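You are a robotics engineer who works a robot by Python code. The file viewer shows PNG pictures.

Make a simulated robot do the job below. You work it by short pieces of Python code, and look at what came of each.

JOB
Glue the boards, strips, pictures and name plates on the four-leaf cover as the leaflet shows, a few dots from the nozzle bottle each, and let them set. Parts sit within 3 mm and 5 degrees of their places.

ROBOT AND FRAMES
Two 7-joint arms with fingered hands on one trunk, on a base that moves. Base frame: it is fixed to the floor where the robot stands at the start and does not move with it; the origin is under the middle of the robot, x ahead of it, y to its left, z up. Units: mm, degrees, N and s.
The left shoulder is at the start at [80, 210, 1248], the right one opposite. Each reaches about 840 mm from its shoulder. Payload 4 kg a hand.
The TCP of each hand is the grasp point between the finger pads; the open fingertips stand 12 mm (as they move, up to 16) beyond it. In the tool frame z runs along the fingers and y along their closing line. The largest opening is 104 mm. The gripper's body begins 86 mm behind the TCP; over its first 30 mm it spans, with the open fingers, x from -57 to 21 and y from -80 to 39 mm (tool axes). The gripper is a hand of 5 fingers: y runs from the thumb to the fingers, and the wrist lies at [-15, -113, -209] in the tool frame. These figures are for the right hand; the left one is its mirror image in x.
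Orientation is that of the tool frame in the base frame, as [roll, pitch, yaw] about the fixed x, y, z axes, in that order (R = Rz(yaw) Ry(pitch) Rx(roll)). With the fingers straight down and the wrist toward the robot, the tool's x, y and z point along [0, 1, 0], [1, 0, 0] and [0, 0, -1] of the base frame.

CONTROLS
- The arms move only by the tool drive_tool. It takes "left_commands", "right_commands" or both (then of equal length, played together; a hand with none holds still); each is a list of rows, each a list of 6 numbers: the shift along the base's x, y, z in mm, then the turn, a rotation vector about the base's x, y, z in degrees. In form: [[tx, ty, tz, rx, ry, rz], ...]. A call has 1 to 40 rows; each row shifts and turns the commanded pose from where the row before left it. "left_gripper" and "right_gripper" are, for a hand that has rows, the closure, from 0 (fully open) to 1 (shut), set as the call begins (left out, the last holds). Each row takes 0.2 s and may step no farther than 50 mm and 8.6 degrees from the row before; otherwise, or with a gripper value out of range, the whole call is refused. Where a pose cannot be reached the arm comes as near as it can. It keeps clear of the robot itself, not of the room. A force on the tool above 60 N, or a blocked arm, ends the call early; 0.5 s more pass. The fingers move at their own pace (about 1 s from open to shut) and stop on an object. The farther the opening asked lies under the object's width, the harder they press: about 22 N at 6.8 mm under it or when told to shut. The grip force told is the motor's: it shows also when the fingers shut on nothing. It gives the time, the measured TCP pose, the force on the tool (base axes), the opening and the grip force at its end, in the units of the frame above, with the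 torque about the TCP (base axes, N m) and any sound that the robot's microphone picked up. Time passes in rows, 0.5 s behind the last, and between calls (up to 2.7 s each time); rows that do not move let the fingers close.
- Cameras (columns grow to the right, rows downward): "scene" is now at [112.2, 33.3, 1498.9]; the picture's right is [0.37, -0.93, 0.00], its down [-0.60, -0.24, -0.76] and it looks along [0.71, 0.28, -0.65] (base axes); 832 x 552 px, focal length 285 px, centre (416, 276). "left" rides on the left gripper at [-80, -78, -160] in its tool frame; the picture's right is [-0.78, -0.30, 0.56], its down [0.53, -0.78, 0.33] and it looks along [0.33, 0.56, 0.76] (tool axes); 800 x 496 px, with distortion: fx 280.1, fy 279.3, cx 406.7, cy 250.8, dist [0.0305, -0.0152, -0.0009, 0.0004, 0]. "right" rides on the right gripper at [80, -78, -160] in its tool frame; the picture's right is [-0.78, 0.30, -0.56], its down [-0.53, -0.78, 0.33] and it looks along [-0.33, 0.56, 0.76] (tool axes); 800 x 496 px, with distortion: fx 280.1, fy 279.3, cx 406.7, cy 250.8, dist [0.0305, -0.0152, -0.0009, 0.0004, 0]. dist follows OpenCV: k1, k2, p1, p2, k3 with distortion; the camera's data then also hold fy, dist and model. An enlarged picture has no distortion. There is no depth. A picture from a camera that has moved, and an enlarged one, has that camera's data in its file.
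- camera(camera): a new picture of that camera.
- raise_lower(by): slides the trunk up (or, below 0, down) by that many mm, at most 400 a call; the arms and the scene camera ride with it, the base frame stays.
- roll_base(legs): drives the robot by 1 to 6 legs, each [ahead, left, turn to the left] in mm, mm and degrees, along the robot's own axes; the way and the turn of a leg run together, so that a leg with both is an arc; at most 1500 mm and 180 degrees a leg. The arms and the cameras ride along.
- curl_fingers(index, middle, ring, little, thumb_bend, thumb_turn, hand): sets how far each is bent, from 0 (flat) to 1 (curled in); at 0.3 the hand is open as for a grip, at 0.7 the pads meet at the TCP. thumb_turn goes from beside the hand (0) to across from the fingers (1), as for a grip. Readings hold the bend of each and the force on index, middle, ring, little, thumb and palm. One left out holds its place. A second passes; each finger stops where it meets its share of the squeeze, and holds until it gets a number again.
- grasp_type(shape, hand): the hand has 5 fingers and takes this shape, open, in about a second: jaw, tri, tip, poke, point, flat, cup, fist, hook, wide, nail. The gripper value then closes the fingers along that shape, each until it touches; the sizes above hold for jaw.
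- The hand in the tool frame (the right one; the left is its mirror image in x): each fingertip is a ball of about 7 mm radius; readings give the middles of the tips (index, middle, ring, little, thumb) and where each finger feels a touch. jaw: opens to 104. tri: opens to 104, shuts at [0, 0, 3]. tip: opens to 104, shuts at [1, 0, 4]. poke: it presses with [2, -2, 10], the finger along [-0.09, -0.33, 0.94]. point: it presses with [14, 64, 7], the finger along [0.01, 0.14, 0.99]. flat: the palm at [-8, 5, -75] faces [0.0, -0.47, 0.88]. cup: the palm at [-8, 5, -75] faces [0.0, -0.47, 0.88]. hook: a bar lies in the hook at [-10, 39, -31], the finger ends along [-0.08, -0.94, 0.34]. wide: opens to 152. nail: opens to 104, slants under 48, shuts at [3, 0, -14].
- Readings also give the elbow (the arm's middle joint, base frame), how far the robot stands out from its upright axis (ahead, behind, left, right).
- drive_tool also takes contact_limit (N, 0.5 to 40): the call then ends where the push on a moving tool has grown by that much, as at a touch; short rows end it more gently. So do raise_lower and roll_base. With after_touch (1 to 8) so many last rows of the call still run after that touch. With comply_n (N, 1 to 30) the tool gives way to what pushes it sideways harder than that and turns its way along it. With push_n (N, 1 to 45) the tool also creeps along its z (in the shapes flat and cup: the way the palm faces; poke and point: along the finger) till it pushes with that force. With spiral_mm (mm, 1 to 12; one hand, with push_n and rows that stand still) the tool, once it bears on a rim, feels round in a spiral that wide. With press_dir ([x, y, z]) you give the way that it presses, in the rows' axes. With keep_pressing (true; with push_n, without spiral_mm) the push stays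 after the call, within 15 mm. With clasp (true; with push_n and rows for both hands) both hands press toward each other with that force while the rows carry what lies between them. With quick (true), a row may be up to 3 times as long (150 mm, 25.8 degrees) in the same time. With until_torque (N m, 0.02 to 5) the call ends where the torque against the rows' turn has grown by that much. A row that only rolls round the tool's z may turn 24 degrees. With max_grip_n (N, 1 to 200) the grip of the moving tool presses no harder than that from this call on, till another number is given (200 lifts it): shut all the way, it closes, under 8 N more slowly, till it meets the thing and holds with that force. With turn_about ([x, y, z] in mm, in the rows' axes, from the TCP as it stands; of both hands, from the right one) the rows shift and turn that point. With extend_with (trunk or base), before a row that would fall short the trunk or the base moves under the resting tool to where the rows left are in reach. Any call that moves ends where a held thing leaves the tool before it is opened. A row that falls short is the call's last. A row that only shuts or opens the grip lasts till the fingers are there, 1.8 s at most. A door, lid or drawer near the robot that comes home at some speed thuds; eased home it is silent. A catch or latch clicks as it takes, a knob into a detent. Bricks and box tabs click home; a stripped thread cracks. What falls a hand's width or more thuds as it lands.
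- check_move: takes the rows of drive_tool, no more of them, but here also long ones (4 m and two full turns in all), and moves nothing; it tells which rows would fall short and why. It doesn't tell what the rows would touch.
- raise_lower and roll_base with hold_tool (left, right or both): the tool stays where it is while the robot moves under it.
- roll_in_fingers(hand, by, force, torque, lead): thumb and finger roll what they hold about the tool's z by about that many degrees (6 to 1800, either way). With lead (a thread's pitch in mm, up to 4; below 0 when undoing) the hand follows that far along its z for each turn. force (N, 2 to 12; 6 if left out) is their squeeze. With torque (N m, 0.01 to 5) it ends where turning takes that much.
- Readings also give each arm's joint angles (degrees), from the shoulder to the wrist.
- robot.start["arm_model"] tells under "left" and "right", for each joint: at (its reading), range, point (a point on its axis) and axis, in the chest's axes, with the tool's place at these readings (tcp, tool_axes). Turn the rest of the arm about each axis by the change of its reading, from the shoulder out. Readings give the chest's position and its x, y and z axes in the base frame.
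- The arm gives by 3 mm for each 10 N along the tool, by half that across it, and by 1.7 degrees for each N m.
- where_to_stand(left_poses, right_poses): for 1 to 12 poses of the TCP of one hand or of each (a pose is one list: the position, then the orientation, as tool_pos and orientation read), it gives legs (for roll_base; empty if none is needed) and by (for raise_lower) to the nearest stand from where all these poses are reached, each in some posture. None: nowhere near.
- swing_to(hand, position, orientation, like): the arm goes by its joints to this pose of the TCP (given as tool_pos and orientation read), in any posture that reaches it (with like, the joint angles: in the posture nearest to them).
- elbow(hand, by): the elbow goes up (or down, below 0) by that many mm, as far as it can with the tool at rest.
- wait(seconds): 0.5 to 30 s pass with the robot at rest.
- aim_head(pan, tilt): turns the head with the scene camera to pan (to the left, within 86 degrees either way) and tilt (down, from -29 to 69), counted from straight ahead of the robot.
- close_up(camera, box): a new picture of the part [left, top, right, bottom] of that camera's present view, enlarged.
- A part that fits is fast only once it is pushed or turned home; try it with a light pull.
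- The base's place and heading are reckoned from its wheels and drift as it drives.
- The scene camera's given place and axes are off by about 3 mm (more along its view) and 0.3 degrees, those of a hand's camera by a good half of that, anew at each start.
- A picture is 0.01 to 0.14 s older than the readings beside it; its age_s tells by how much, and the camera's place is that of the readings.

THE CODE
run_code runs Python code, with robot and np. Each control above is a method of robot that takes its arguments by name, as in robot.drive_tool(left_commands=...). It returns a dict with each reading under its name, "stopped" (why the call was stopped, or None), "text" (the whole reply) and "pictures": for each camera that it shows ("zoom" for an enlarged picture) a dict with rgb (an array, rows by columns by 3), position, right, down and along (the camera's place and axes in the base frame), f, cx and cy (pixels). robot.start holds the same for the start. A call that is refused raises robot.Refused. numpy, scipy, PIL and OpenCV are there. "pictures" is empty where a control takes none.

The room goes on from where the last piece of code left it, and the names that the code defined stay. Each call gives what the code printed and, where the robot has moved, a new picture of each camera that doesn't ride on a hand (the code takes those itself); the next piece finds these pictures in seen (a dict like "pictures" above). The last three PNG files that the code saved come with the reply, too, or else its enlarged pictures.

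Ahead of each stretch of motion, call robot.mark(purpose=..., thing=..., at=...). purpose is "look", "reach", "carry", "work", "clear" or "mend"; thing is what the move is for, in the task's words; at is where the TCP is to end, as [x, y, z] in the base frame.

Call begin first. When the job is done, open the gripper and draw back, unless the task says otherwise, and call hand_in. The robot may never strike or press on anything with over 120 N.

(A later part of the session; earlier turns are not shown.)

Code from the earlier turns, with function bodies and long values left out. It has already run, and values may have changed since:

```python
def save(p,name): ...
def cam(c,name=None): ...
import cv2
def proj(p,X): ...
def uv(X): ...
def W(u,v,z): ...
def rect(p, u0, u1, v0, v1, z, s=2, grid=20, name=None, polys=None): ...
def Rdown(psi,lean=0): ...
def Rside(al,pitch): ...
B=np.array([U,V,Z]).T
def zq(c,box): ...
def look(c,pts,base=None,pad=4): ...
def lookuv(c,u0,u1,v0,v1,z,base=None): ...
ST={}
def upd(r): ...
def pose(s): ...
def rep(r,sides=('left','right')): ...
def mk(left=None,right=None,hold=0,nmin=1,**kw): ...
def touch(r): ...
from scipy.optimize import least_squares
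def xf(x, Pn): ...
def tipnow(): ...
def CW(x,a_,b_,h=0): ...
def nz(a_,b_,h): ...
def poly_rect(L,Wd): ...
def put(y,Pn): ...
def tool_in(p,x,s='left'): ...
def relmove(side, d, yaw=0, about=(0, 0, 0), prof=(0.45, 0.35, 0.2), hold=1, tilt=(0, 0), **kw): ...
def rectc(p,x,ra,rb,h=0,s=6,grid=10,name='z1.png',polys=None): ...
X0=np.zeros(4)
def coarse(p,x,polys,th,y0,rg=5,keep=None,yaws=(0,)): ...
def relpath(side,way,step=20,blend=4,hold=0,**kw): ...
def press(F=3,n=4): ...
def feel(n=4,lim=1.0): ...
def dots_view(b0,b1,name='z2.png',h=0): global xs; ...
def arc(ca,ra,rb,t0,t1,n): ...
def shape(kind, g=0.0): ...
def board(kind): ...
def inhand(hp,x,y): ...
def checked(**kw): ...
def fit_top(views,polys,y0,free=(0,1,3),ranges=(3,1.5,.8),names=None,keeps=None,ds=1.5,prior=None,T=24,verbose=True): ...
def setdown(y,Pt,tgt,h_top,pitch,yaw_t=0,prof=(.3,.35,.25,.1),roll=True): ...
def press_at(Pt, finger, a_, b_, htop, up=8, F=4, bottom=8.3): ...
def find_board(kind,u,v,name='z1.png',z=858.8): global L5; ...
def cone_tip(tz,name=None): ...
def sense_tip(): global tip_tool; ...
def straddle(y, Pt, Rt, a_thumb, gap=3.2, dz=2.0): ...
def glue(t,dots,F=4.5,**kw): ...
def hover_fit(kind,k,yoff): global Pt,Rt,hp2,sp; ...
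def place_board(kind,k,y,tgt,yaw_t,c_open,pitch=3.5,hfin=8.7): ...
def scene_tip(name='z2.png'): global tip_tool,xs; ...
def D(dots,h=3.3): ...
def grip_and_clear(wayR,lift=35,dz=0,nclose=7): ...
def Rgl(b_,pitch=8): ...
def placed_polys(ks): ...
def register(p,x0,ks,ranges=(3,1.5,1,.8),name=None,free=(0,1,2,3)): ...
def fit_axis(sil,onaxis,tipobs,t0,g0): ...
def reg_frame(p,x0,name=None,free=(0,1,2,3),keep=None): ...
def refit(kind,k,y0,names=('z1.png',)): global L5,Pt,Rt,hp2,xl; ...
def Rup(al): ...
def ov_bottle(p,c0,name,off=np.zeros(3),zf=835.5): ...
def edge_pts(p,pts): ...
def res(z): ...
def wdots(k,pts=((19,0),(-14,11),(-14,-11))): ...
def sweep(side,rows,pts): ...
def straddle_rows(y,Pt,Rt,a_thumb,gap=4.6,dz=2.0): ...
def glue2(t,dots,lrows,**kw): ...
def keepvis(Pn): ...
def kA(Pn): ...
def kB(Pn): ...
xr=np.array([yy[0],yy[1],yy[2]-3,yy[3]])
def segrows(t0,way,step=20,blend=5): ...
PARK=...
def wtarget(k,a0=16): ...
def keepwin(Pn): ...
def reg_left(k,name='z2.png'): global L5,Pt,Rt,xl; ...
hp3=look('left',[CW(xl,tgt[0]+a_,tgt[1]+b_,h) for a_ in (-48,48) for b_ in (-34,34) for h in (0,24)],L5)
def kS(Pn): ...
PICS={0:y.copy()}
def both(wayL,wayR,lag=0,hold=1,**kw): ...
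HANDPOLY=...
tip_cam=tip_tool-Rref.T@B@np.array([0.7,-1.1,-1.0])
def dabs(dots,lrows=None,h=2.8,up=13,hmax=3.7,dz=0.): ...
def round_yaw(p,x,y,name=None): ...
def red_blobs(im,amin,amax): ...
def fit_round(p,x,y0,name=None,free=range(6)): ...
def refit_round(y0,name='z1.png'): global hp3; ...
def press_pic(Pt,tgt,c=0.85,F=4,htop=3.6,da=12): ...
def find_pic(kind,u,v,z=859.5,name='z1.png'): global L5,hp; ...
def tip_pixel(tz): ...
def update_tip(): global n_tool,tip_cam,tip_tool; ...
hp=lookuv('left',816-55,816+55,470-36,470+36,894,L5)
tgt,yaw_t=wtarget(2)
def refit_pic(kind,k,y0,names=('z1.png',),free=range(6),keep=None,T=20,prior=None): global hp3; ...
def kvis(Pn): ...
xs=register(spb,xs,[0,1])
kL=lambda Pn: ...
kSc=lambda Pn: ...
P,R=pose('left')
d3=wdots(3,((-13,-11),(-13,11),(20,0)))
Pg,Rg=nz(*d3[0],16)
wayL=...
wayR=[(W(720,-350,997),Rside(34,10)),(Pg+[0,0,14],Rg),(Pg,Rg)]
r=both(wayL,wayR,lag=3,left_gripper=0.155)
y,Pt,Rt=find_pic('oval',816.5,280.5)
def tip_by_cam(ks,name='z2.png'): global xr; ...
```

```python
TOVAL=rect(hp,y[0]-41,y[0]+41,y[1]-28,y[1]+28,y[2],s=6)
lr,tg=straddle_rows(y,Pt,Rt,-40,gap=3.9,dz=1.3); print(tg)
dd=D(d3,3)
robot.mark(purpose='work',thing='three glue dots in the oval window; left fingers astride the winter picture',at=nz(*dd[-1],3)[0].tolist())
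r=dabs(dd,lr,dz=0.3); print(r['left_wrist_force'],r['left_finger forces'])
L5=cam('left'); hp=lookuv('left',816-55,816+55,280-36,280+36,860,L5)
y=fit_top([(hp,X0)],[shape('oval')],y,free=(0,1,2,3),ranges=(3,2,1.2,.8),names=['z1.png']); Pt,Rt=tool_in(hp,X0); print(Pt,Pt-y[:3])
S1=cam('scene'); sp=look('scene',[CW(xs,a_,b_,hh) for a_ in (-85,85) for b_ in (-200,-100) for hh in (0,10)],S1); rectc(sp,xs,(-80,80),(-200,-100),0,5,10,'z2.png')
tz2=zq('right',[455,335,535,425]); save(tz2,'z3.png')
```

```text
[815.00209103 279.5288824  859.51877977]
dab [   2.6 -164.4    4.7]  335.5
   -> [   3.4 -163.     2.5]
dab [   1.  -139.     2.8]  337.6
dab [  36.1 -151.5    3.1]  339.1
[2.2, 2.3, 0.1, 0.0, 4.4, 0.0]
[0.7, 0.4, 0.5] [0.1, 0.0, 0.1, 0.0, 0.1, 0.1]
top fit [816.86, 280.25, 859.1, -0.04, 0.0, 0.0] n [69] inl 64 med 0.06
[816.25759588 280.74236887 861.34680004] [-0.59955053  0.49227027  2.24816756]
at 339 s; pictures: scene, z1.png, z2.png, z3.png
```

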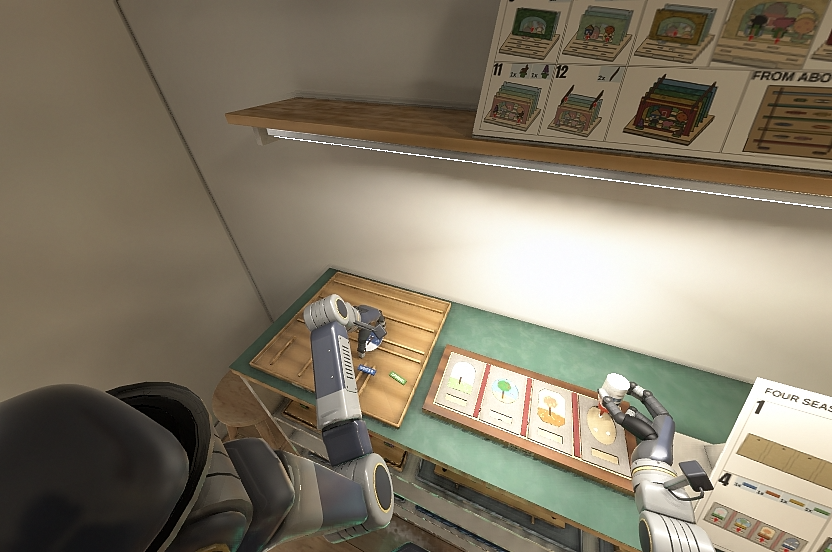

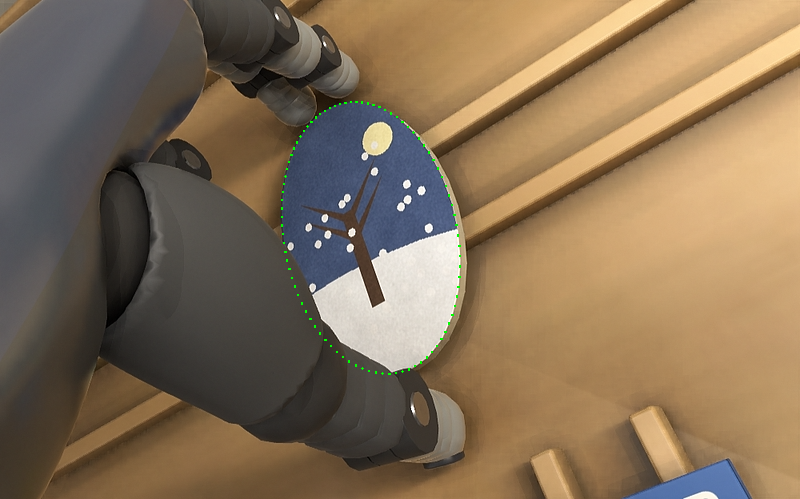

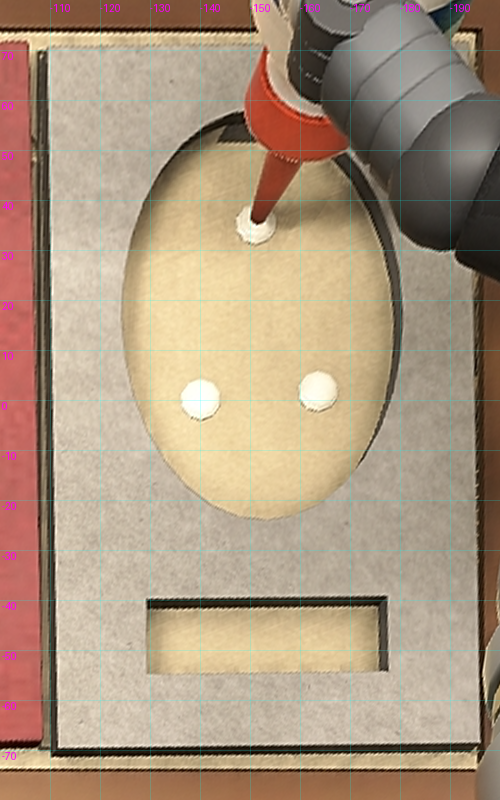

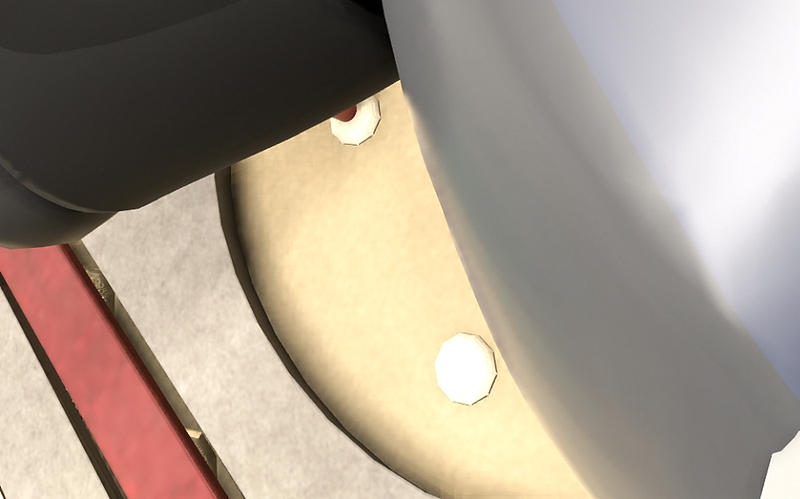

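```python
robot.mark(purpose='carry',thing='winter picture off its rails; bottle out of the way',at=(pose('left')[0]+[0,0,35]).tolist())
r=robot.drive_tool(left_commands=[list(B@[.2,-.2,-.7])+[0,0,0],list(B@[.1,-.1,-.45])+[0,0,0],[0]*6],right_commands=[[0,0,7,0,0,0],[0,0,12,0,0,0],[0,0,10,0,0,0]]); rep(r,[]); print(r['left_wrist_force'],r['left_finger forces'])
L5=cam('left'); hp=lookuv('left',816-55,816+55,280-36,280+36,860,L5)
y=fit_top([(hp,X0)],[shape('oval')],y,free=(0,1,2,3),ranges=(3,2,1.2,.8)); Pt,Rt=tool_in(hp,X0); print(Pt,Pt-y[:3])
dzz=Pt[2]-y[2]
if 0.2<dzz<1.8:
    P,R=pose('right'); wayR=[(P+[0,0,6],R)]+PARK[3]
    r=grip_and_clear(wayR,lift=35,dz=0)
    L5=cam('left'); hp=lookuv('left',816-55,816+55,280-36,280+36,894,L5); Pt,Rt=tool_in(hp,X0)
    y=coarse(hp,X0,[shape('oval')],3,[Pt[0]-1,Pt[1],Pt[2]-1.3,0,0,0],rg=3,yaws=(-2,0,2))
    y=fit_top([(hp,X0)],[shape('oval')],y,free=range(6),ranges=(2,1.2,.8),names=['z1.png'],prior=[0,0,.1,0,.05,.2]); print(Pt,y[:3]-Pt)
```

```text
t 340.5 stopped: None 
[-0.7, 0.8, 0.1] [0.1, 0.0, 0.0, 0.0, 0.0, 0.1]
top fit [815.47, 280.72, 858.95, 0.08, 0.0, 0.0] n [67] inl 59 med 0.07
[814.8643941  280.67350413 860.54747203] [-0.60702557 -0.04371454  1.60163125]
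t 343.6 stopped: None 
  left uvz [814.7 278.5 895.1] ori [179.8, 0.0, 99.3] F [0.7, 0.6, 0.5] w 75.4 gf 4.7 ff [2.6, 2.2, 0.0, 0.0, 4.7, 0.0]
     tips [[-8.9, 42.5, 4.3], [9.5, 41.9, 3.8], [24.9, -5.9, -63.9], [36.1, -7.3, -69.0], [0.1, -48.0, 3.0]] q [-20, 29, 55, 96, -1, -82, -38]
['left_touch: [[-5.2, 37.7, 4.1], [6.0, 36.9, 3.8], -, -, [-0.6, -41.3, 2.5]]', 'right_touch: [[7.7, 18.2, 2.9], [-9.6, 18.0, 3.1], -, -, [-0.7, -18.5, 2.1]]']
top fit [811.56, 279.11, 895.68, -0.37, -1.31, -0.21] n [63] inl 53 med 0.07
[815.11017125 279.41900792 895.39354299] [-3.5460492  -0.31362178  0.2892931 ]
at 344 s; pictures: scene, z1.png
```

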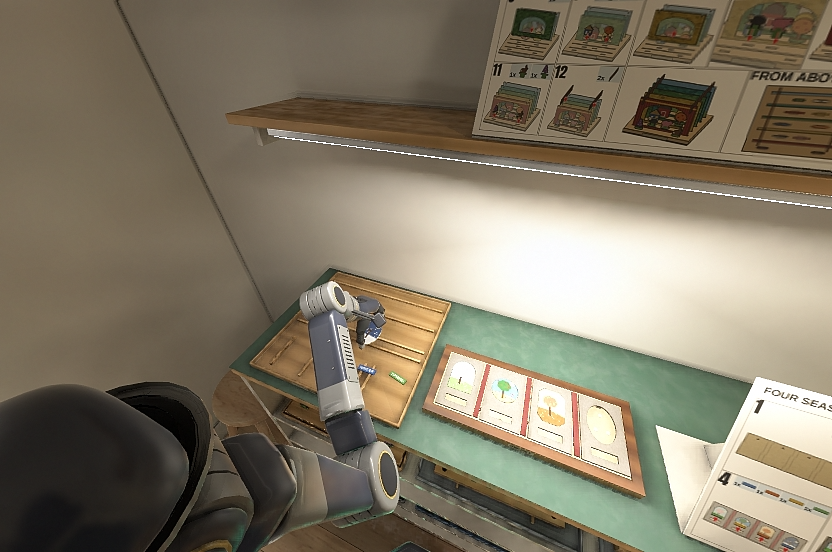

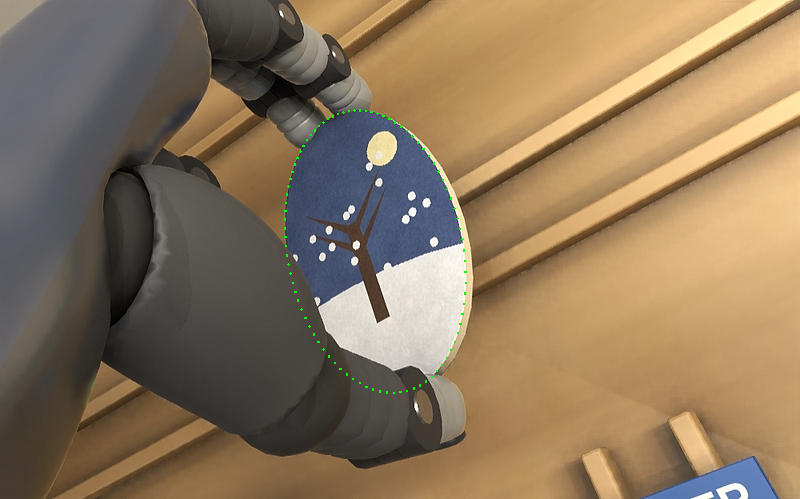

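```python
rel=y[:3]-Pt+[.3,.3,-.7]; xl=np.array([782.4,-130.4,863.3,0.15])
tgt,yaw_t=wtarget(3); Pd=W(xl[0]+tgt[0]-rel[0]-.5,xl[1]+tgt[1]-rel[1],xl[2]+21); P,R=pose('left')
robot.mark(purpose='carry',thing='winter picture into the oval window',at=(Pd-[0,0,6]).tolist())
Rl=Rdown(-0.1+yaw_t-y[3])
r=checked(left=[(W(815,200,904),Rl),(W(806,-190,904),Rl),(Pd+[0,0,9],Rl),(Pd,Rl)],hold=1,step=45); touch(r)
y=refit_pic('oval',3,None)
```

```text
t 347.1 stopped: None 
  left uvz [ 800.  -281.9  882.6] ori [-179.6, 0.1, 100.2] F [-1.2, 0.6, -0.1] w 73.8 gf 5.1 ff [2.5, 2.3, 0.0, 0.1, 4.7, 0.0]
     tips [[-8.9, 42.5, 4.3], [9.5, 41.9, 3.8], [25.5, -4.5, -64.5], [36.1, -7.3, -69.0], [0.1, -48.0, 3.0]] q [-65, 57, 30, 38, -53, -67, 53]
['left_touch: [[-5.4, 37.2, 3.2], [6.8, 38.9, 3.6], -, -, [0.9, -42.0, 2.9]]', 'right_touch: [[8.3, 18.3, 2.4], [-8.4, 18.3, 2.9], -, -, [-0.2, -19.1, 2.1]]']
reg [ 7.8218e+02 -1.2978e+02  8.6448e+02  7.0000e-02]
TCP [  18.4  -149.72   20.72]
top fit [68.95, -71.13, -122.93, 67.59, -15.53, 39.66] n [7] inl 6 med 0.03
  off [53.45 79.87] yaw 66.89 rel [  50.54   78.59 -143.66]
at 347 s; pictures: scene, z2.png, z3.png, z1.png
```

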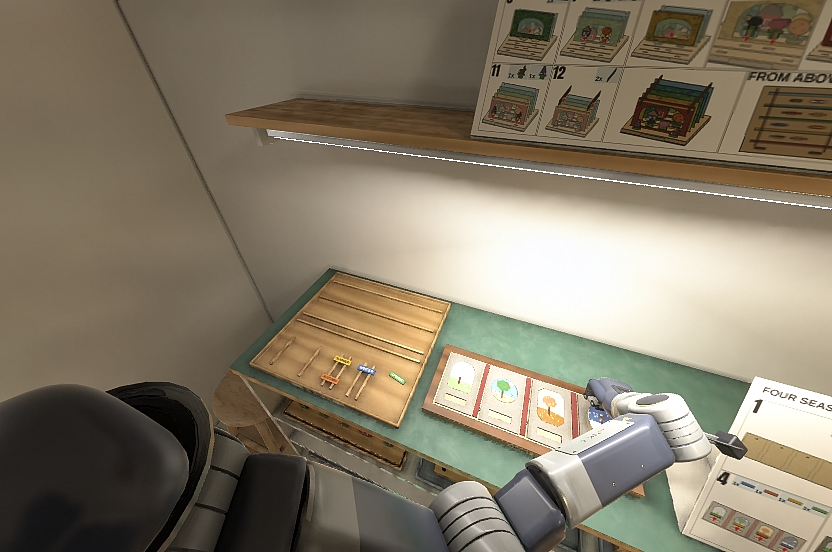

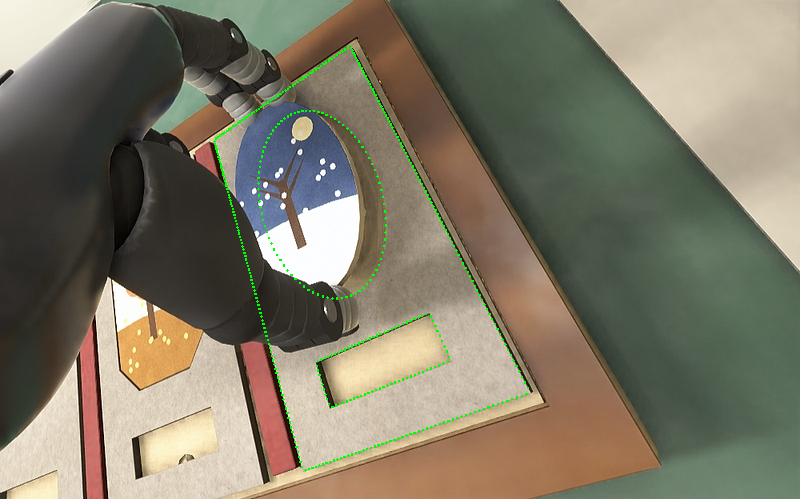

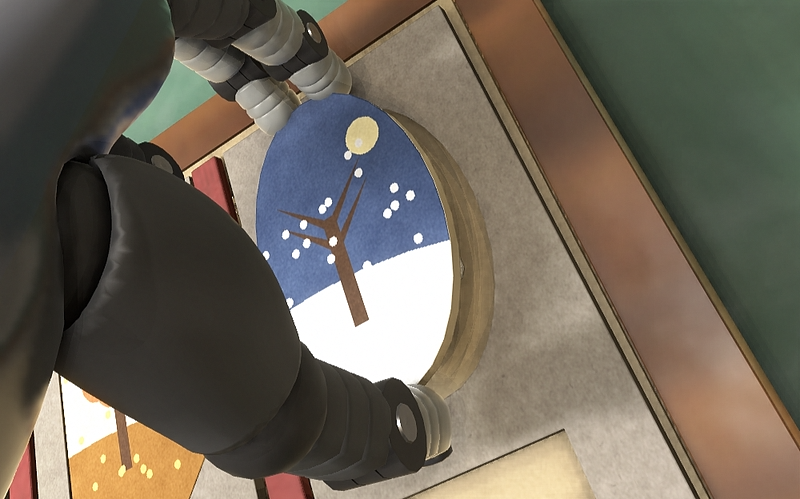

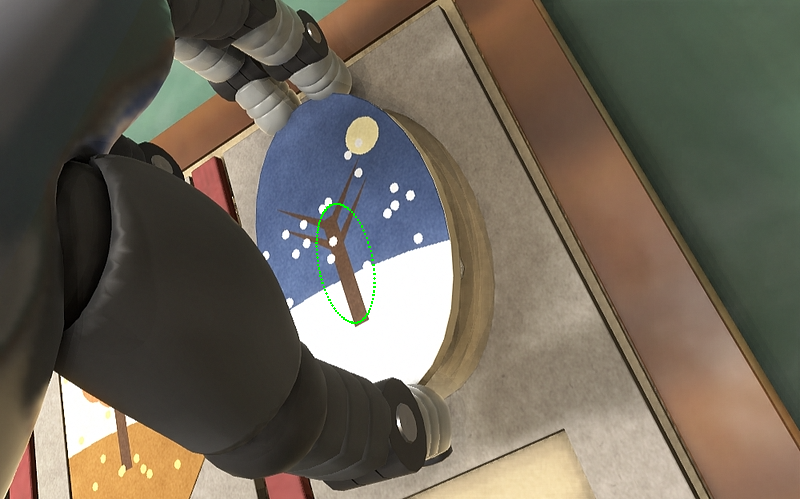

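```python
def white_blobs(im,amin,amax):
    im=im.astype(float); m=((im.min(2)>170)).astype(np.uint8)
    n,lab,stt,cen=cv2.connectedComponentsWithStats(m); return np.array([cen[i]+.5 for i in range(1,n) if amin<stt[i,4]<amax])
wb=white_blobs(TOVAL,90,200); WD=np.c_[41-wb[:,1]/6,28-wb[:,0]/6,np.zeros(len(wb))]; print(len(WD))
def fit_dots(p,x,y0,PD,ob):
    y=np.array(y0,float); mm=p['f']/((xf(x,y[None,:3])[0]-p['position'])@p['along'])
    for tol in (2.2,1.2,.5):
        q=proj(p,xf(x,put(y,PD))); dist=np.linalg.norm(q[:,None]-ob[None],axis=2); j=dist.argmin(1); ok=dist.min(1)<tol*mm
        s=least_squares(lambda z:(proj(p,xf(x,put(z,PD[ok])))-ob[j[ok]]).ravel(),y,loss='cauchy',f_scale=.15*tol*mm); y=s.x
    print('dots',y.round(2).tolist(),'n',ok.sum(),'rms px',np.sqrt((s.fun**2).mean()).round(2)); return y
def refit_oval(y0=None):
    global hp3
    reg_left(3,'z2.png')
    hp3=look('left',[CW(xl,tgt[0]+a_,tgt[1]+b_,h) for a_ in (-48,48) for b_ in (-34,34) for h in (0,20)],L5); save(hp3,'z3.png')
    if y0 is None: y0=[*(Pt+rel),yaw_t,0,0]
    yd=fit_dots(hp3,xl,y0,WD,white_blobs(np.asarray(hp3['rgb']),20,160))
    y=fit_top([(hp3,xl)],[shape('oval')],yd,free=range(6),ranges=(1.2,.8),names=['z1.png'],prior=[.3,.3,.3,.3,.2,.2],keeps=[lambda Pn:~((Pn[:,0]<8)&(Pn[:,1]>-6))&(Pn[:,0]<37)])
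    print('  off',(y[:2]-tgt).round(2),(yd[:2]-tgt).round(2),'yaw',round(y[3]-yaw_t,2),round(yd[3]-yaw_t,2),'rel',(y[:3]-Pt).round(2)); return (y+yd)/2
y=refit_oval()
```

```text
16
reg [ 7.8218e+02 -1.2981e+02  8.6443e+02  7.0000e-02]
TCP [  18.41 -149.7    20.77]
dots [15.4, -149.73, 20.62, 0.0, -1.72, 0.26] n 16 rms px 0.22
top fit [15.36, -149.66, 20.61, 0.05, -1.37, 0.46] n [50] inl 45 med 0.06
  off [-0.14  1.35] [-0.09  1.28] yaw -0.65 -0.7 rel [-3.06  0.04 -0.16]
at 347 s; pictures: z2.png, z3.png, z1.png
```

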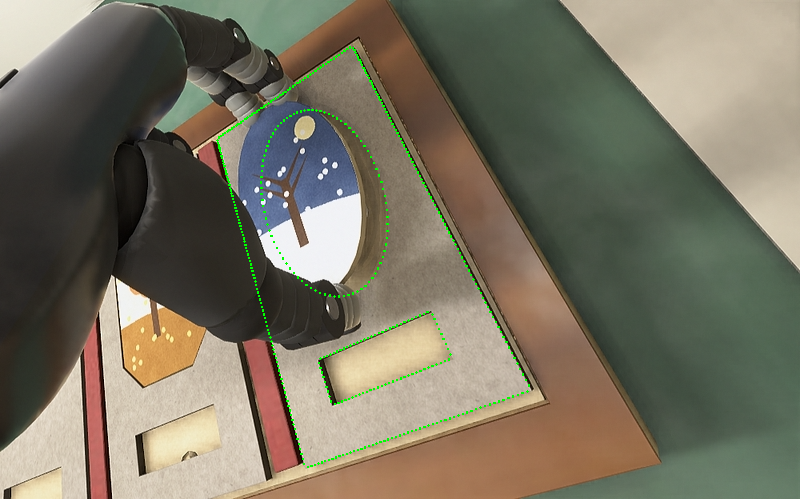

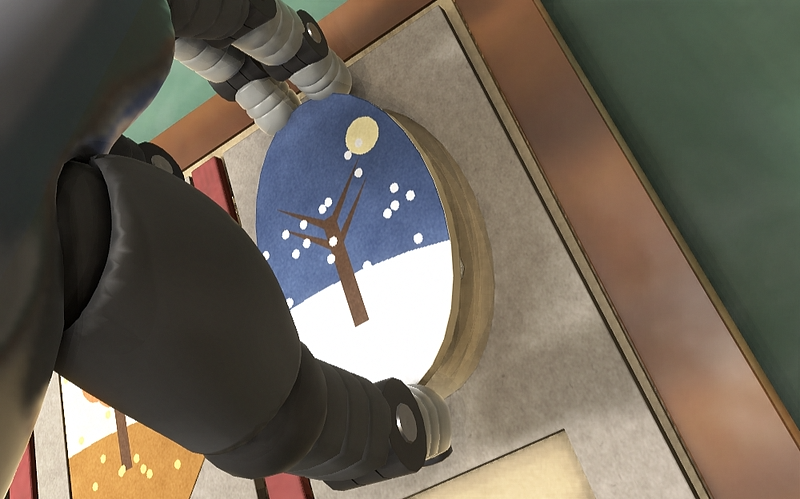

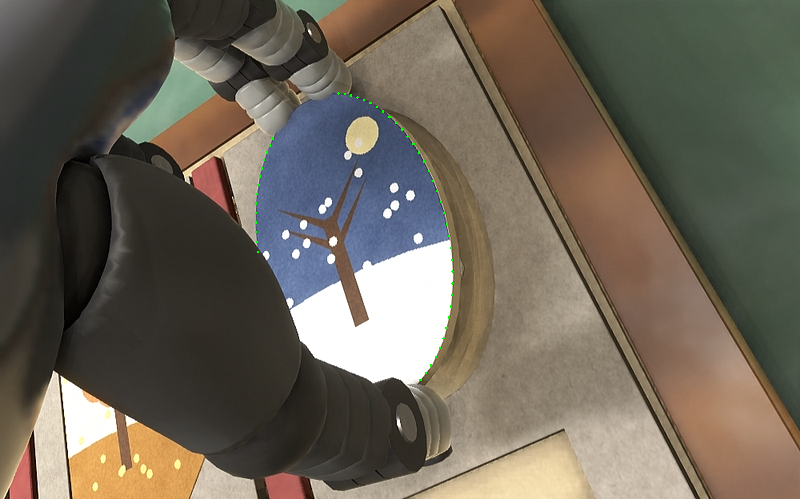

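```python
aim=tgt+[-.2,-.3]
r=setdown(y,Pt,aim,y[2]-(Pt[2]-16.1),y[5],yaw_t,prof=(.45,.35,.2),roll=False); print(r['left_wrist_force'],r['left_finger forces'])
rel=y[:3]-Pt; y=refit_oval()
ok=np.hypot(*(y[:2]-aim))<.5 and abs(y[3]-yaw_t)<1.0
if ok:
    r=robot.drive_tool(left_commands=[[0]*6]*2,left_gripper=0.15); rep(r,[])
    y=refit_oval([*y[:2],4,y[3],0,0])
print(ok)
```

```text
[0.5, -0.4, -1.4] [2.5, 2.4, 0.1, 0.0, 4.6, 0.0]
reg [ 7.8202e+02 -1.3046e+02  8.6331e+02  1.2000e-01]
TCP [  18.37 -151.93   16.63]
dots [15.29, -152.01, 16.55, 1.02, -1.57, 0.38] n 15 rms px 0.18
top fit [15.29, -152.01, 16.56, 1.04, -1.56, 0.35] n [50] inl 46 med 0.06
  off [-0.21 -1.01] [-0.21 -1.  ] yaw 0.34 0.32 rel [-3.08 -0.09 -0.07]
False
at 348 s; pictures: scene, z2.png, z3.png, z1.png
```

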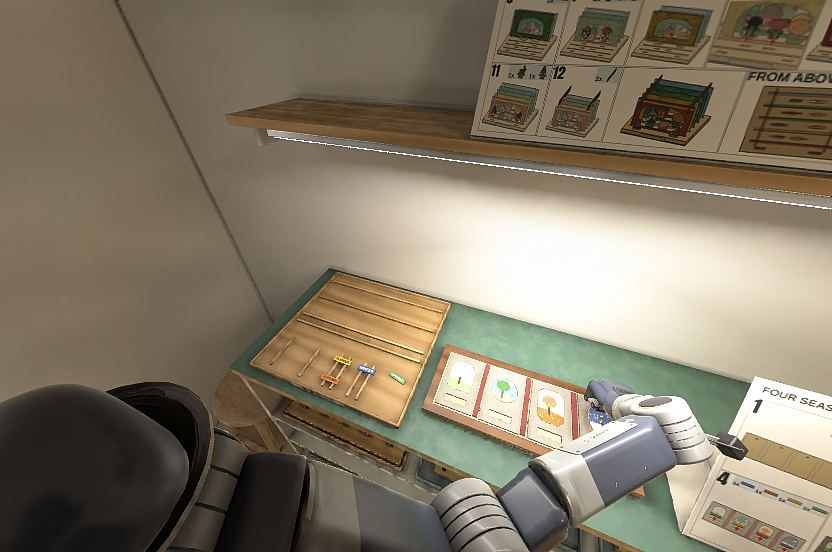

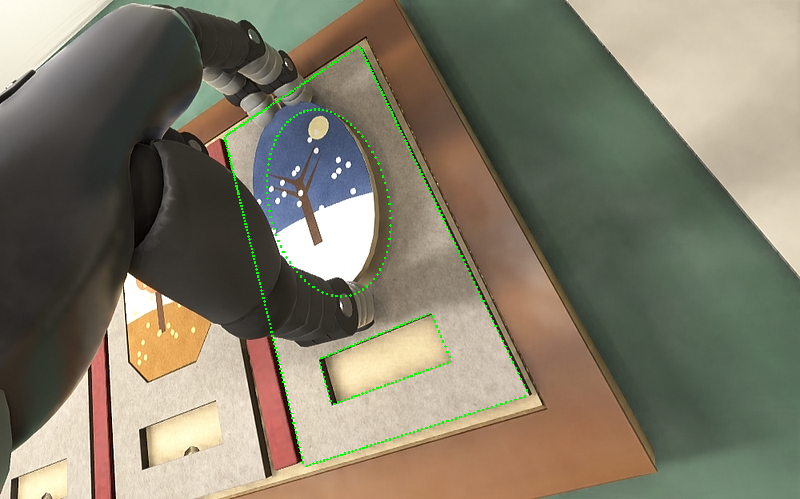

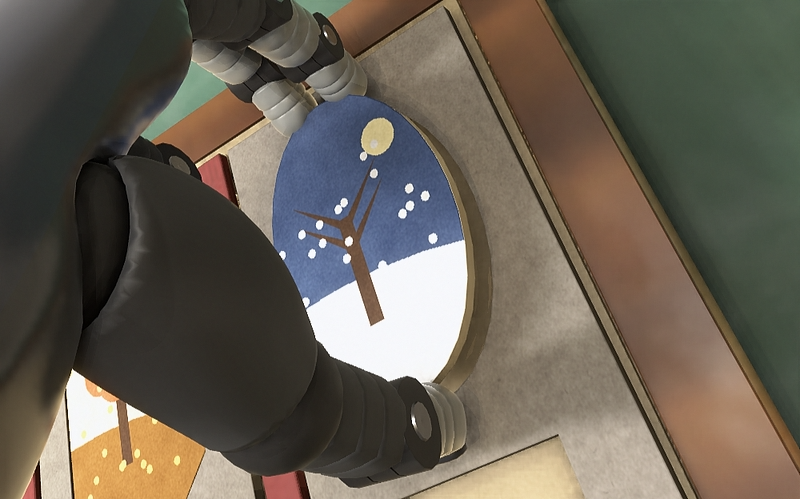

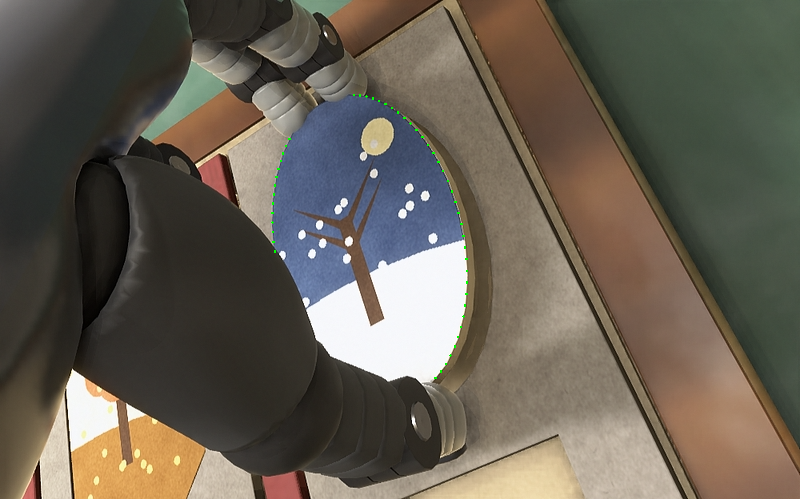

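```python
r=relmove('left',[0,.7,-.9],prof=(.6,.4)); print(r['left_wrist_force'],r['left_finger forces'])
rel=y[:3]-Pt; y=refit_oval()
ok=np.hypot(*(y[:2]-aim))<.5 and abs(y[3]-yaw_t)<1.0
if ok:
    r=robot.drive_tool(left_commands=[[0]*6]*2,left_gripper=0.15); rep(r,[])
    y=refit_oval([*y[:2],4,y[3],0,0])
print(ok)
```

```text
[-0.4, -1.1, 0.3] [2.5, 2.3, 0.0, 0.0, 4.6, 0.1]
reg [ 7.8210e+02 -1.2984e+02  8.6202e+02  1.3000e-01]
TCP [  17.92 -151.53   15.74]
dots [15.0, -151.48, 15.34, 1.05, -1.75, 0.43] n 16 rms px 0.21
top fit [14.88, -151.48, 15.43, 1.0, -1.24, 0.53] n [50] inl 47 med 0.04
  off [-0.62 -0.48] [-0.5  -0.47] yaw 0.3 0.35 rel [-3.04  0.05 -0.32]
t 350.3 stopped: None 
reg [ 7.8217e+02 -1.2983e+02  8.6195e+02  1.3000e-01]
TCP [  17.91 -151.51   15.83]
dots [14.47, -151.62, 3.77, 0.61, 0.0, -0.05] n 11 rms px 0.08
top fit [14.53, -151.51, 3.71, 0.67, -0.08, 0.13] n [50] inl 48 med 0.06
  off [-0.96 -0.51] [-1.03 -0.62] yaw -0.03 -0.09 rel [ -3.38  -0.   -12.12]
True
at 350 s; pictures: scene, z2.png, z3.png, z1.png
```

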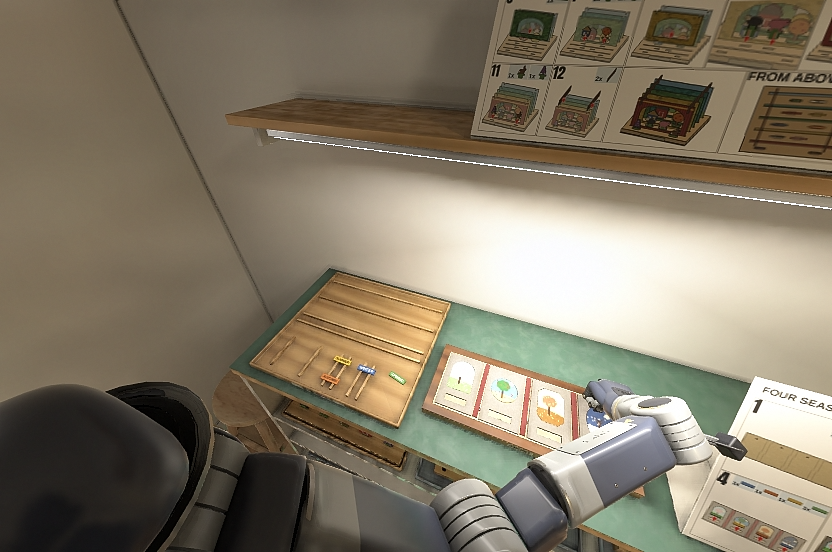

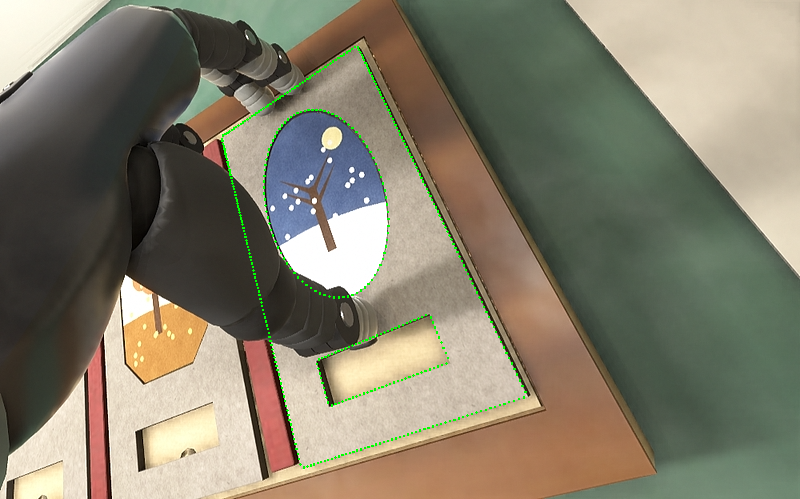

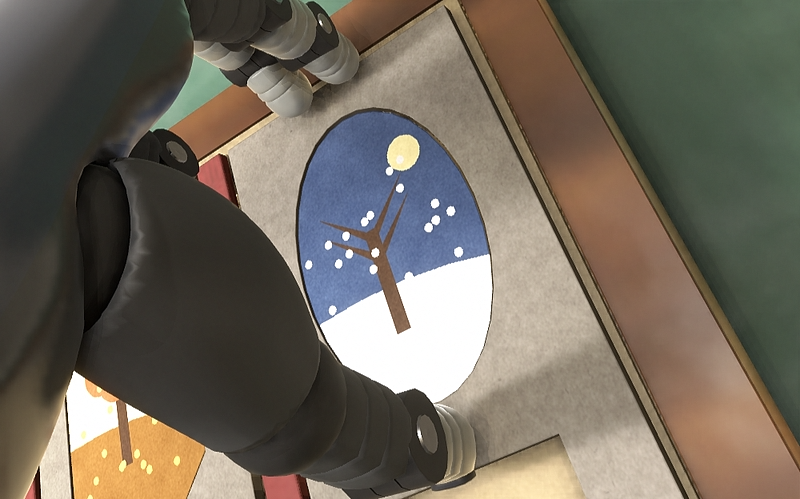

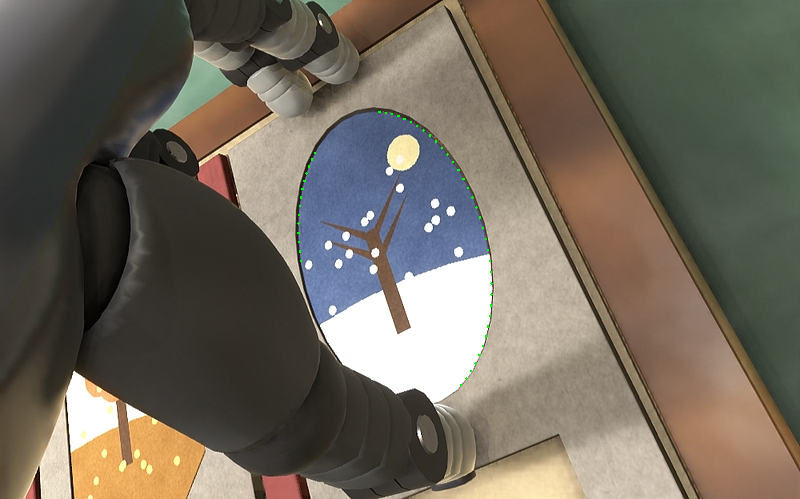

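```python
print(robot.check_move(left_commands=[[0,0,5,0,0,0],list(B@[8,0,0])+[0,0,0],[0,0,-7,0,0,0]])['text'].split('\n')[0])
robot.mark(purpose='work',thing='press the winter picture onto its glue',at=(pose('left')[0]+B@[8,0,-2]).tolist())
r=press_pic(Pt,tgt,da=10); print(r['left_fingertips'])
y=refit_pic('oval',3,[*y[:2],3.6,y[3],0,0],keep=lambda Pn:(Pn[:,1]<-12)|(Pn[:,0]<-25),free=(0,1,2,3)); PICS[3]=y.copy()
S1=cam('scene'); sp=look('scene',[W(u,v,858) for u in (655,770) for v in (130,350)],S1); save(sp,'z2.png')
```

```text
every row is in reach
press [ 809.1 -283.1  876. ] [1.0, -0.5, 4.6] [1.6, 0.0, 0.0, 0.0, 2.3, 0.1] None t 353.7
[[-7.9, 13.2, 3.3], [9.0, 13.6, 3.0], [25.1, -6.9, -57.2], [35.7, -8.0, -62.6], [-0.2, -11.9, 2.3]]
reg [ 7.8188e+02 -1.3006e+02  8.6319e+02  1.3000e-01]
TCP [  27.1  -151.53   13.61]
top fit [14.44, -151.65, 4.33, 1.1, 0.0, 0.0] n [51] inl 44 med 0.07
  off [-1.06 -0.64] yaw 0.4 rel [-12.66  -0.12  -9.28]
at 354 s; pictures: scene, z3.png, z1.png, z2.png
```

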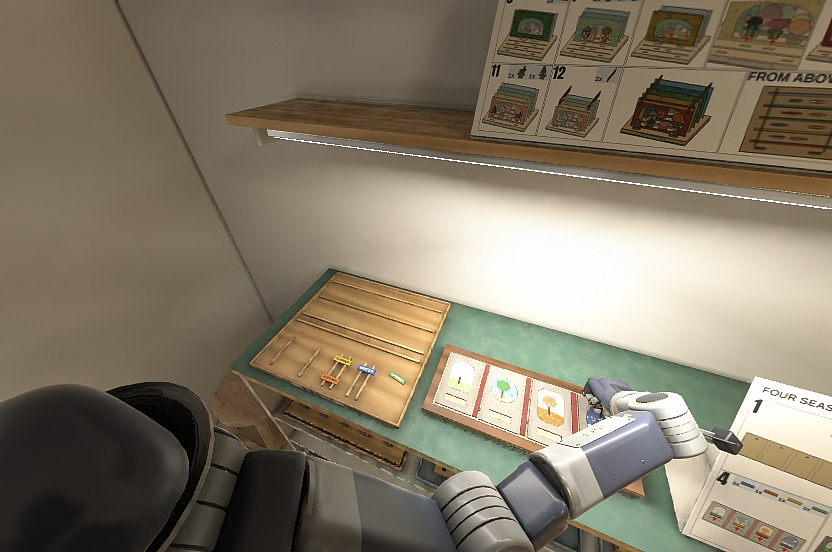

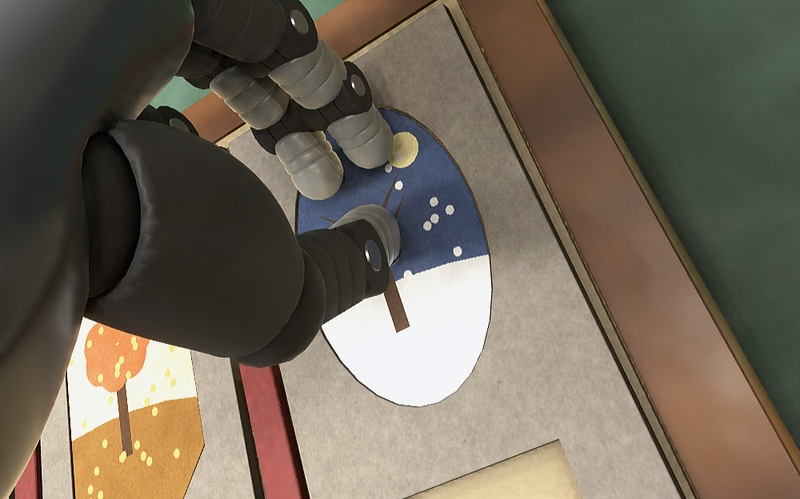

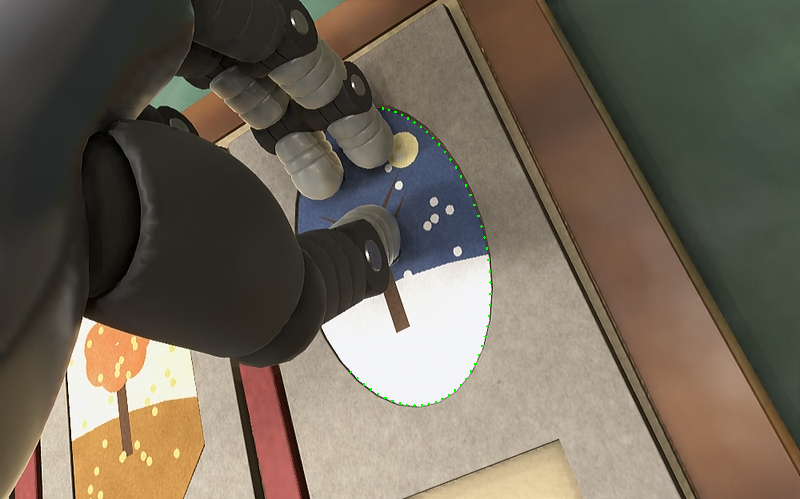

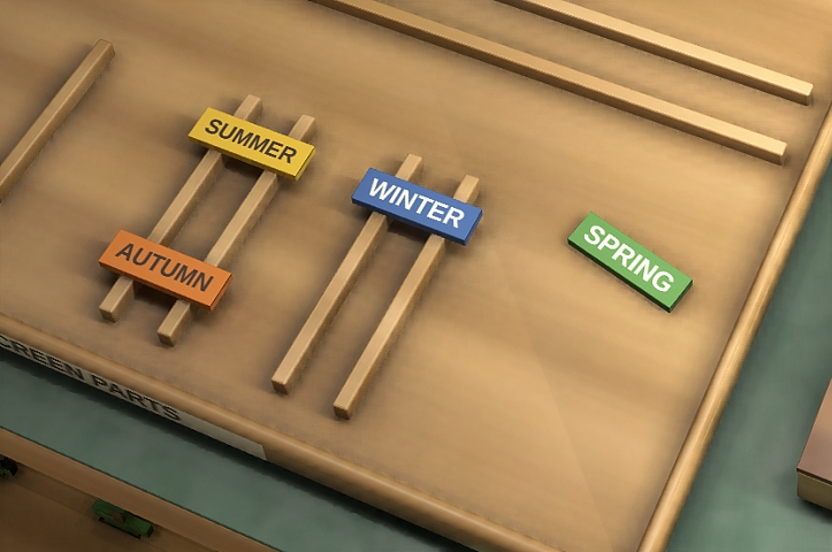

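```python
lz=zq('scene',[690,465,832,552]); save(lz,'z1.png')
P,R=pose('left')
for nm,(u_,v_) in dict(WINTER=(729,247.5),AUTUMN=(673,318),SUMMER=(729,317),SPRING=(742,169)).items():
    c=mk(left=[(P+[0,0,25],R),(W(790,-100,915),Rdown(0)),(W(775,v_-80,912),Rdown(0)),(W(u_,v_,893),Rdown(0)),(W(u_,v_,862),Rdown(0))],step=45)
    print(nm,len(c['left_commands']),robot.check_move(**c)['text'].split('\n')[0])
def sdots(k,bs=(-14,0,14)):
    t_,yw=wtarget(k,-48); return [(t_[0]-np.sin(np.radians(yw))*b_,t_[1]+b_) for b_ in bs]
for k in range(4):
    ds_=sdots(k); Pg,Rg=nz(*ds_[0],16)
    c=mk(right=[(W(690,-380,1000),Rside(30,10)),(Pg+[0,0,14],Rg),(Pg,Rg),(Pg-[0,0,14],Rg),(Pg+B@[0,28,-14],Rg)])
    print(k,robot.check_move(**c)['text'].split('\n')[0])
```

```text
WINTER 15 every row is in reach
AUTUMN 17 every row is in reach
SUMMER 17 every row is in reach
SPRING 13 every row is in reach
0 right hand would fall short: row 10, 11, 12, 13, 14, 15, 16, 17 (row 10: the arm would meet the other arm; short by 20.0 mm and 2.0 degrees; another posture of the arm reaches the last pose; with extend_with the robot looks for a place from which the rows are in reach)
1 right hand would fall short: row 10, 11, 12, 13, 14 (row 10: the arm would meet the other arm; short by 17.0 mm and 2.0 degrees; another posture of the arm reaches the last pose; with extend_with the robot looks for a place from which the rows are in reach)
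2 every row is in reach
3 every row is in reach
at 354 s; pictures: scene, z1.png
```

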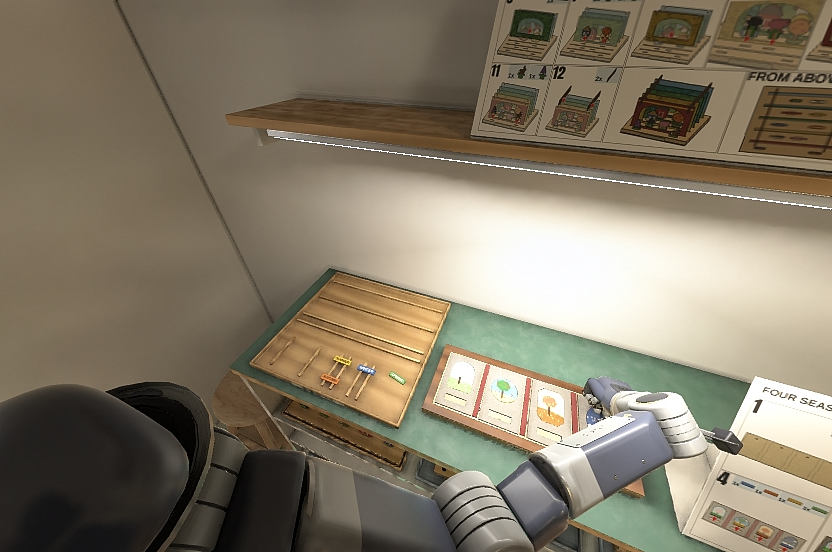

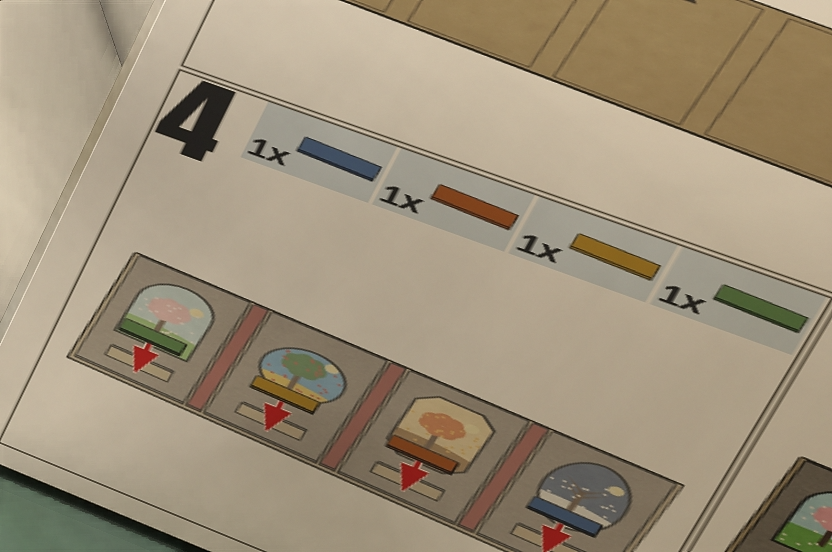

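```python
robot.mark(purpose='reach',thing='WINTER name plate; nozzle to its slot',at=W(729,247.5,882).tolist())
r=robot.drive_tool(left_commands=[[0,0,9,0,0,0],list(B@[-3,8,14])+[0,0,0]]); upd(r)
r=robot.grasp_type(shape='tip',hand='left'); upd(r); P,R=pose('left')
s3=sdots(3); Pg,Rg=nz(*s3[0],16)
wayL=[(W(795,-100,915),Rdown(0)),(W(775,165,912),Rdown(0)),(W(729,247.5,895),Rdown(0)),(W(729,247.5,882),Rdown(0))]
wayR=[(W(670,-380,1000),Rside(30,10)),(Pg+[0,0,14],Rg),(Pg,Rg)]
r=both(wayL,wayR,lag=4,left_gripper=0.80)
PLATE=poly_rect(13,46)
def find_plate(u,v,z=860,yaws=(0,),yaw0=0,name='z1.png'):
    global L5,hp
    L5=cam('left'); hp=lookuv('left',u-30,u+30,v-32,v+32,z,L5); save(hp,'z3.png')
    y=coarse(hp,X0,[PLATE],4,[u,v,z,yaw0,0,0],yaws=yaws,keep=lambda Pn:(Pn[:,1]<3)|(Pn[:,0]>0))
    y=fit_top([(hp,X0)],[PLATE],y,free=(0,1,2,3),ranges=(2,1.2,.8),names=[name],ds=1.0); Pt,Rt=tool_in(hp,X0); print('TCP',Pt.round(2),(Pt-y[:3]).round(2),'hand yaw',np.degrees(np.arctan2(Rt[1,1],Rt[0,1])).round(2)); return y,Pt,Rt
y,Pt,Rt=find_plate(729,247.5)
update_tip(); t,t2=tip_by_cam([0,1,2,3])
```

```text
t 360.4 stopped: None 
  left uvz [729.5 247.2 880.4] ori [-179.9, 0.0, 99.4] F [-0.2, 0.1, -0.7] w 19.3 gf 0.0 ff [0.1, 0.0, 0.1, 0.0, 0.0, 0.1]
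     tips [[0.0, 17.9, 4.3], [8.7, -3.9, -47.2], [24.5, -7.6, -54.9], [36.1, -7.6, -62.4], [-0.1, -18.0, 3.9]] q [-37, 4, 60, 113, 11, -81, -23]
  right uvz [ 742.4 -287.1  965.3] ori [179.1, -82.1, 49.0] F [0.0, 0.2, -0.9] w 33.4 gf 4.7 ff [2.2, 2.2, 0.0, 0.1, 4.2, 0.1]
     tips [[7.3, 21.1, 3.3], [-8.6, 21.2, 4.4], [-24.4, -5.6, -63.8], [-36.5, -5.8, -69.2], [0.3, -25.3, 2.6]] q [-30, -36, 32, 111, 2, 4, 102]
top fit [726.24, 245.53, 861.71, 0.16, 0.0, 0.0] n [90] inl 80 med 0.03
TCP [729.97 248.05 879.94] [ 3.73  2.52 18.23] hand yaw -0.15
tip px [400. 206.] shift [-0.1 -0.9  3.5] now [ -49.6 -163.1   17.2]
top fit [782.93, -130.35, 868.75, 0.2, 0.0, 0.0] n [500, 0] inl 471 med 0.08
tip cam [ -50.5 -162.    16.9] reading [ -49.6 -163.1   17.2]
at 360 s; pictures: scene, z3.png, z1.png, z2.png
```

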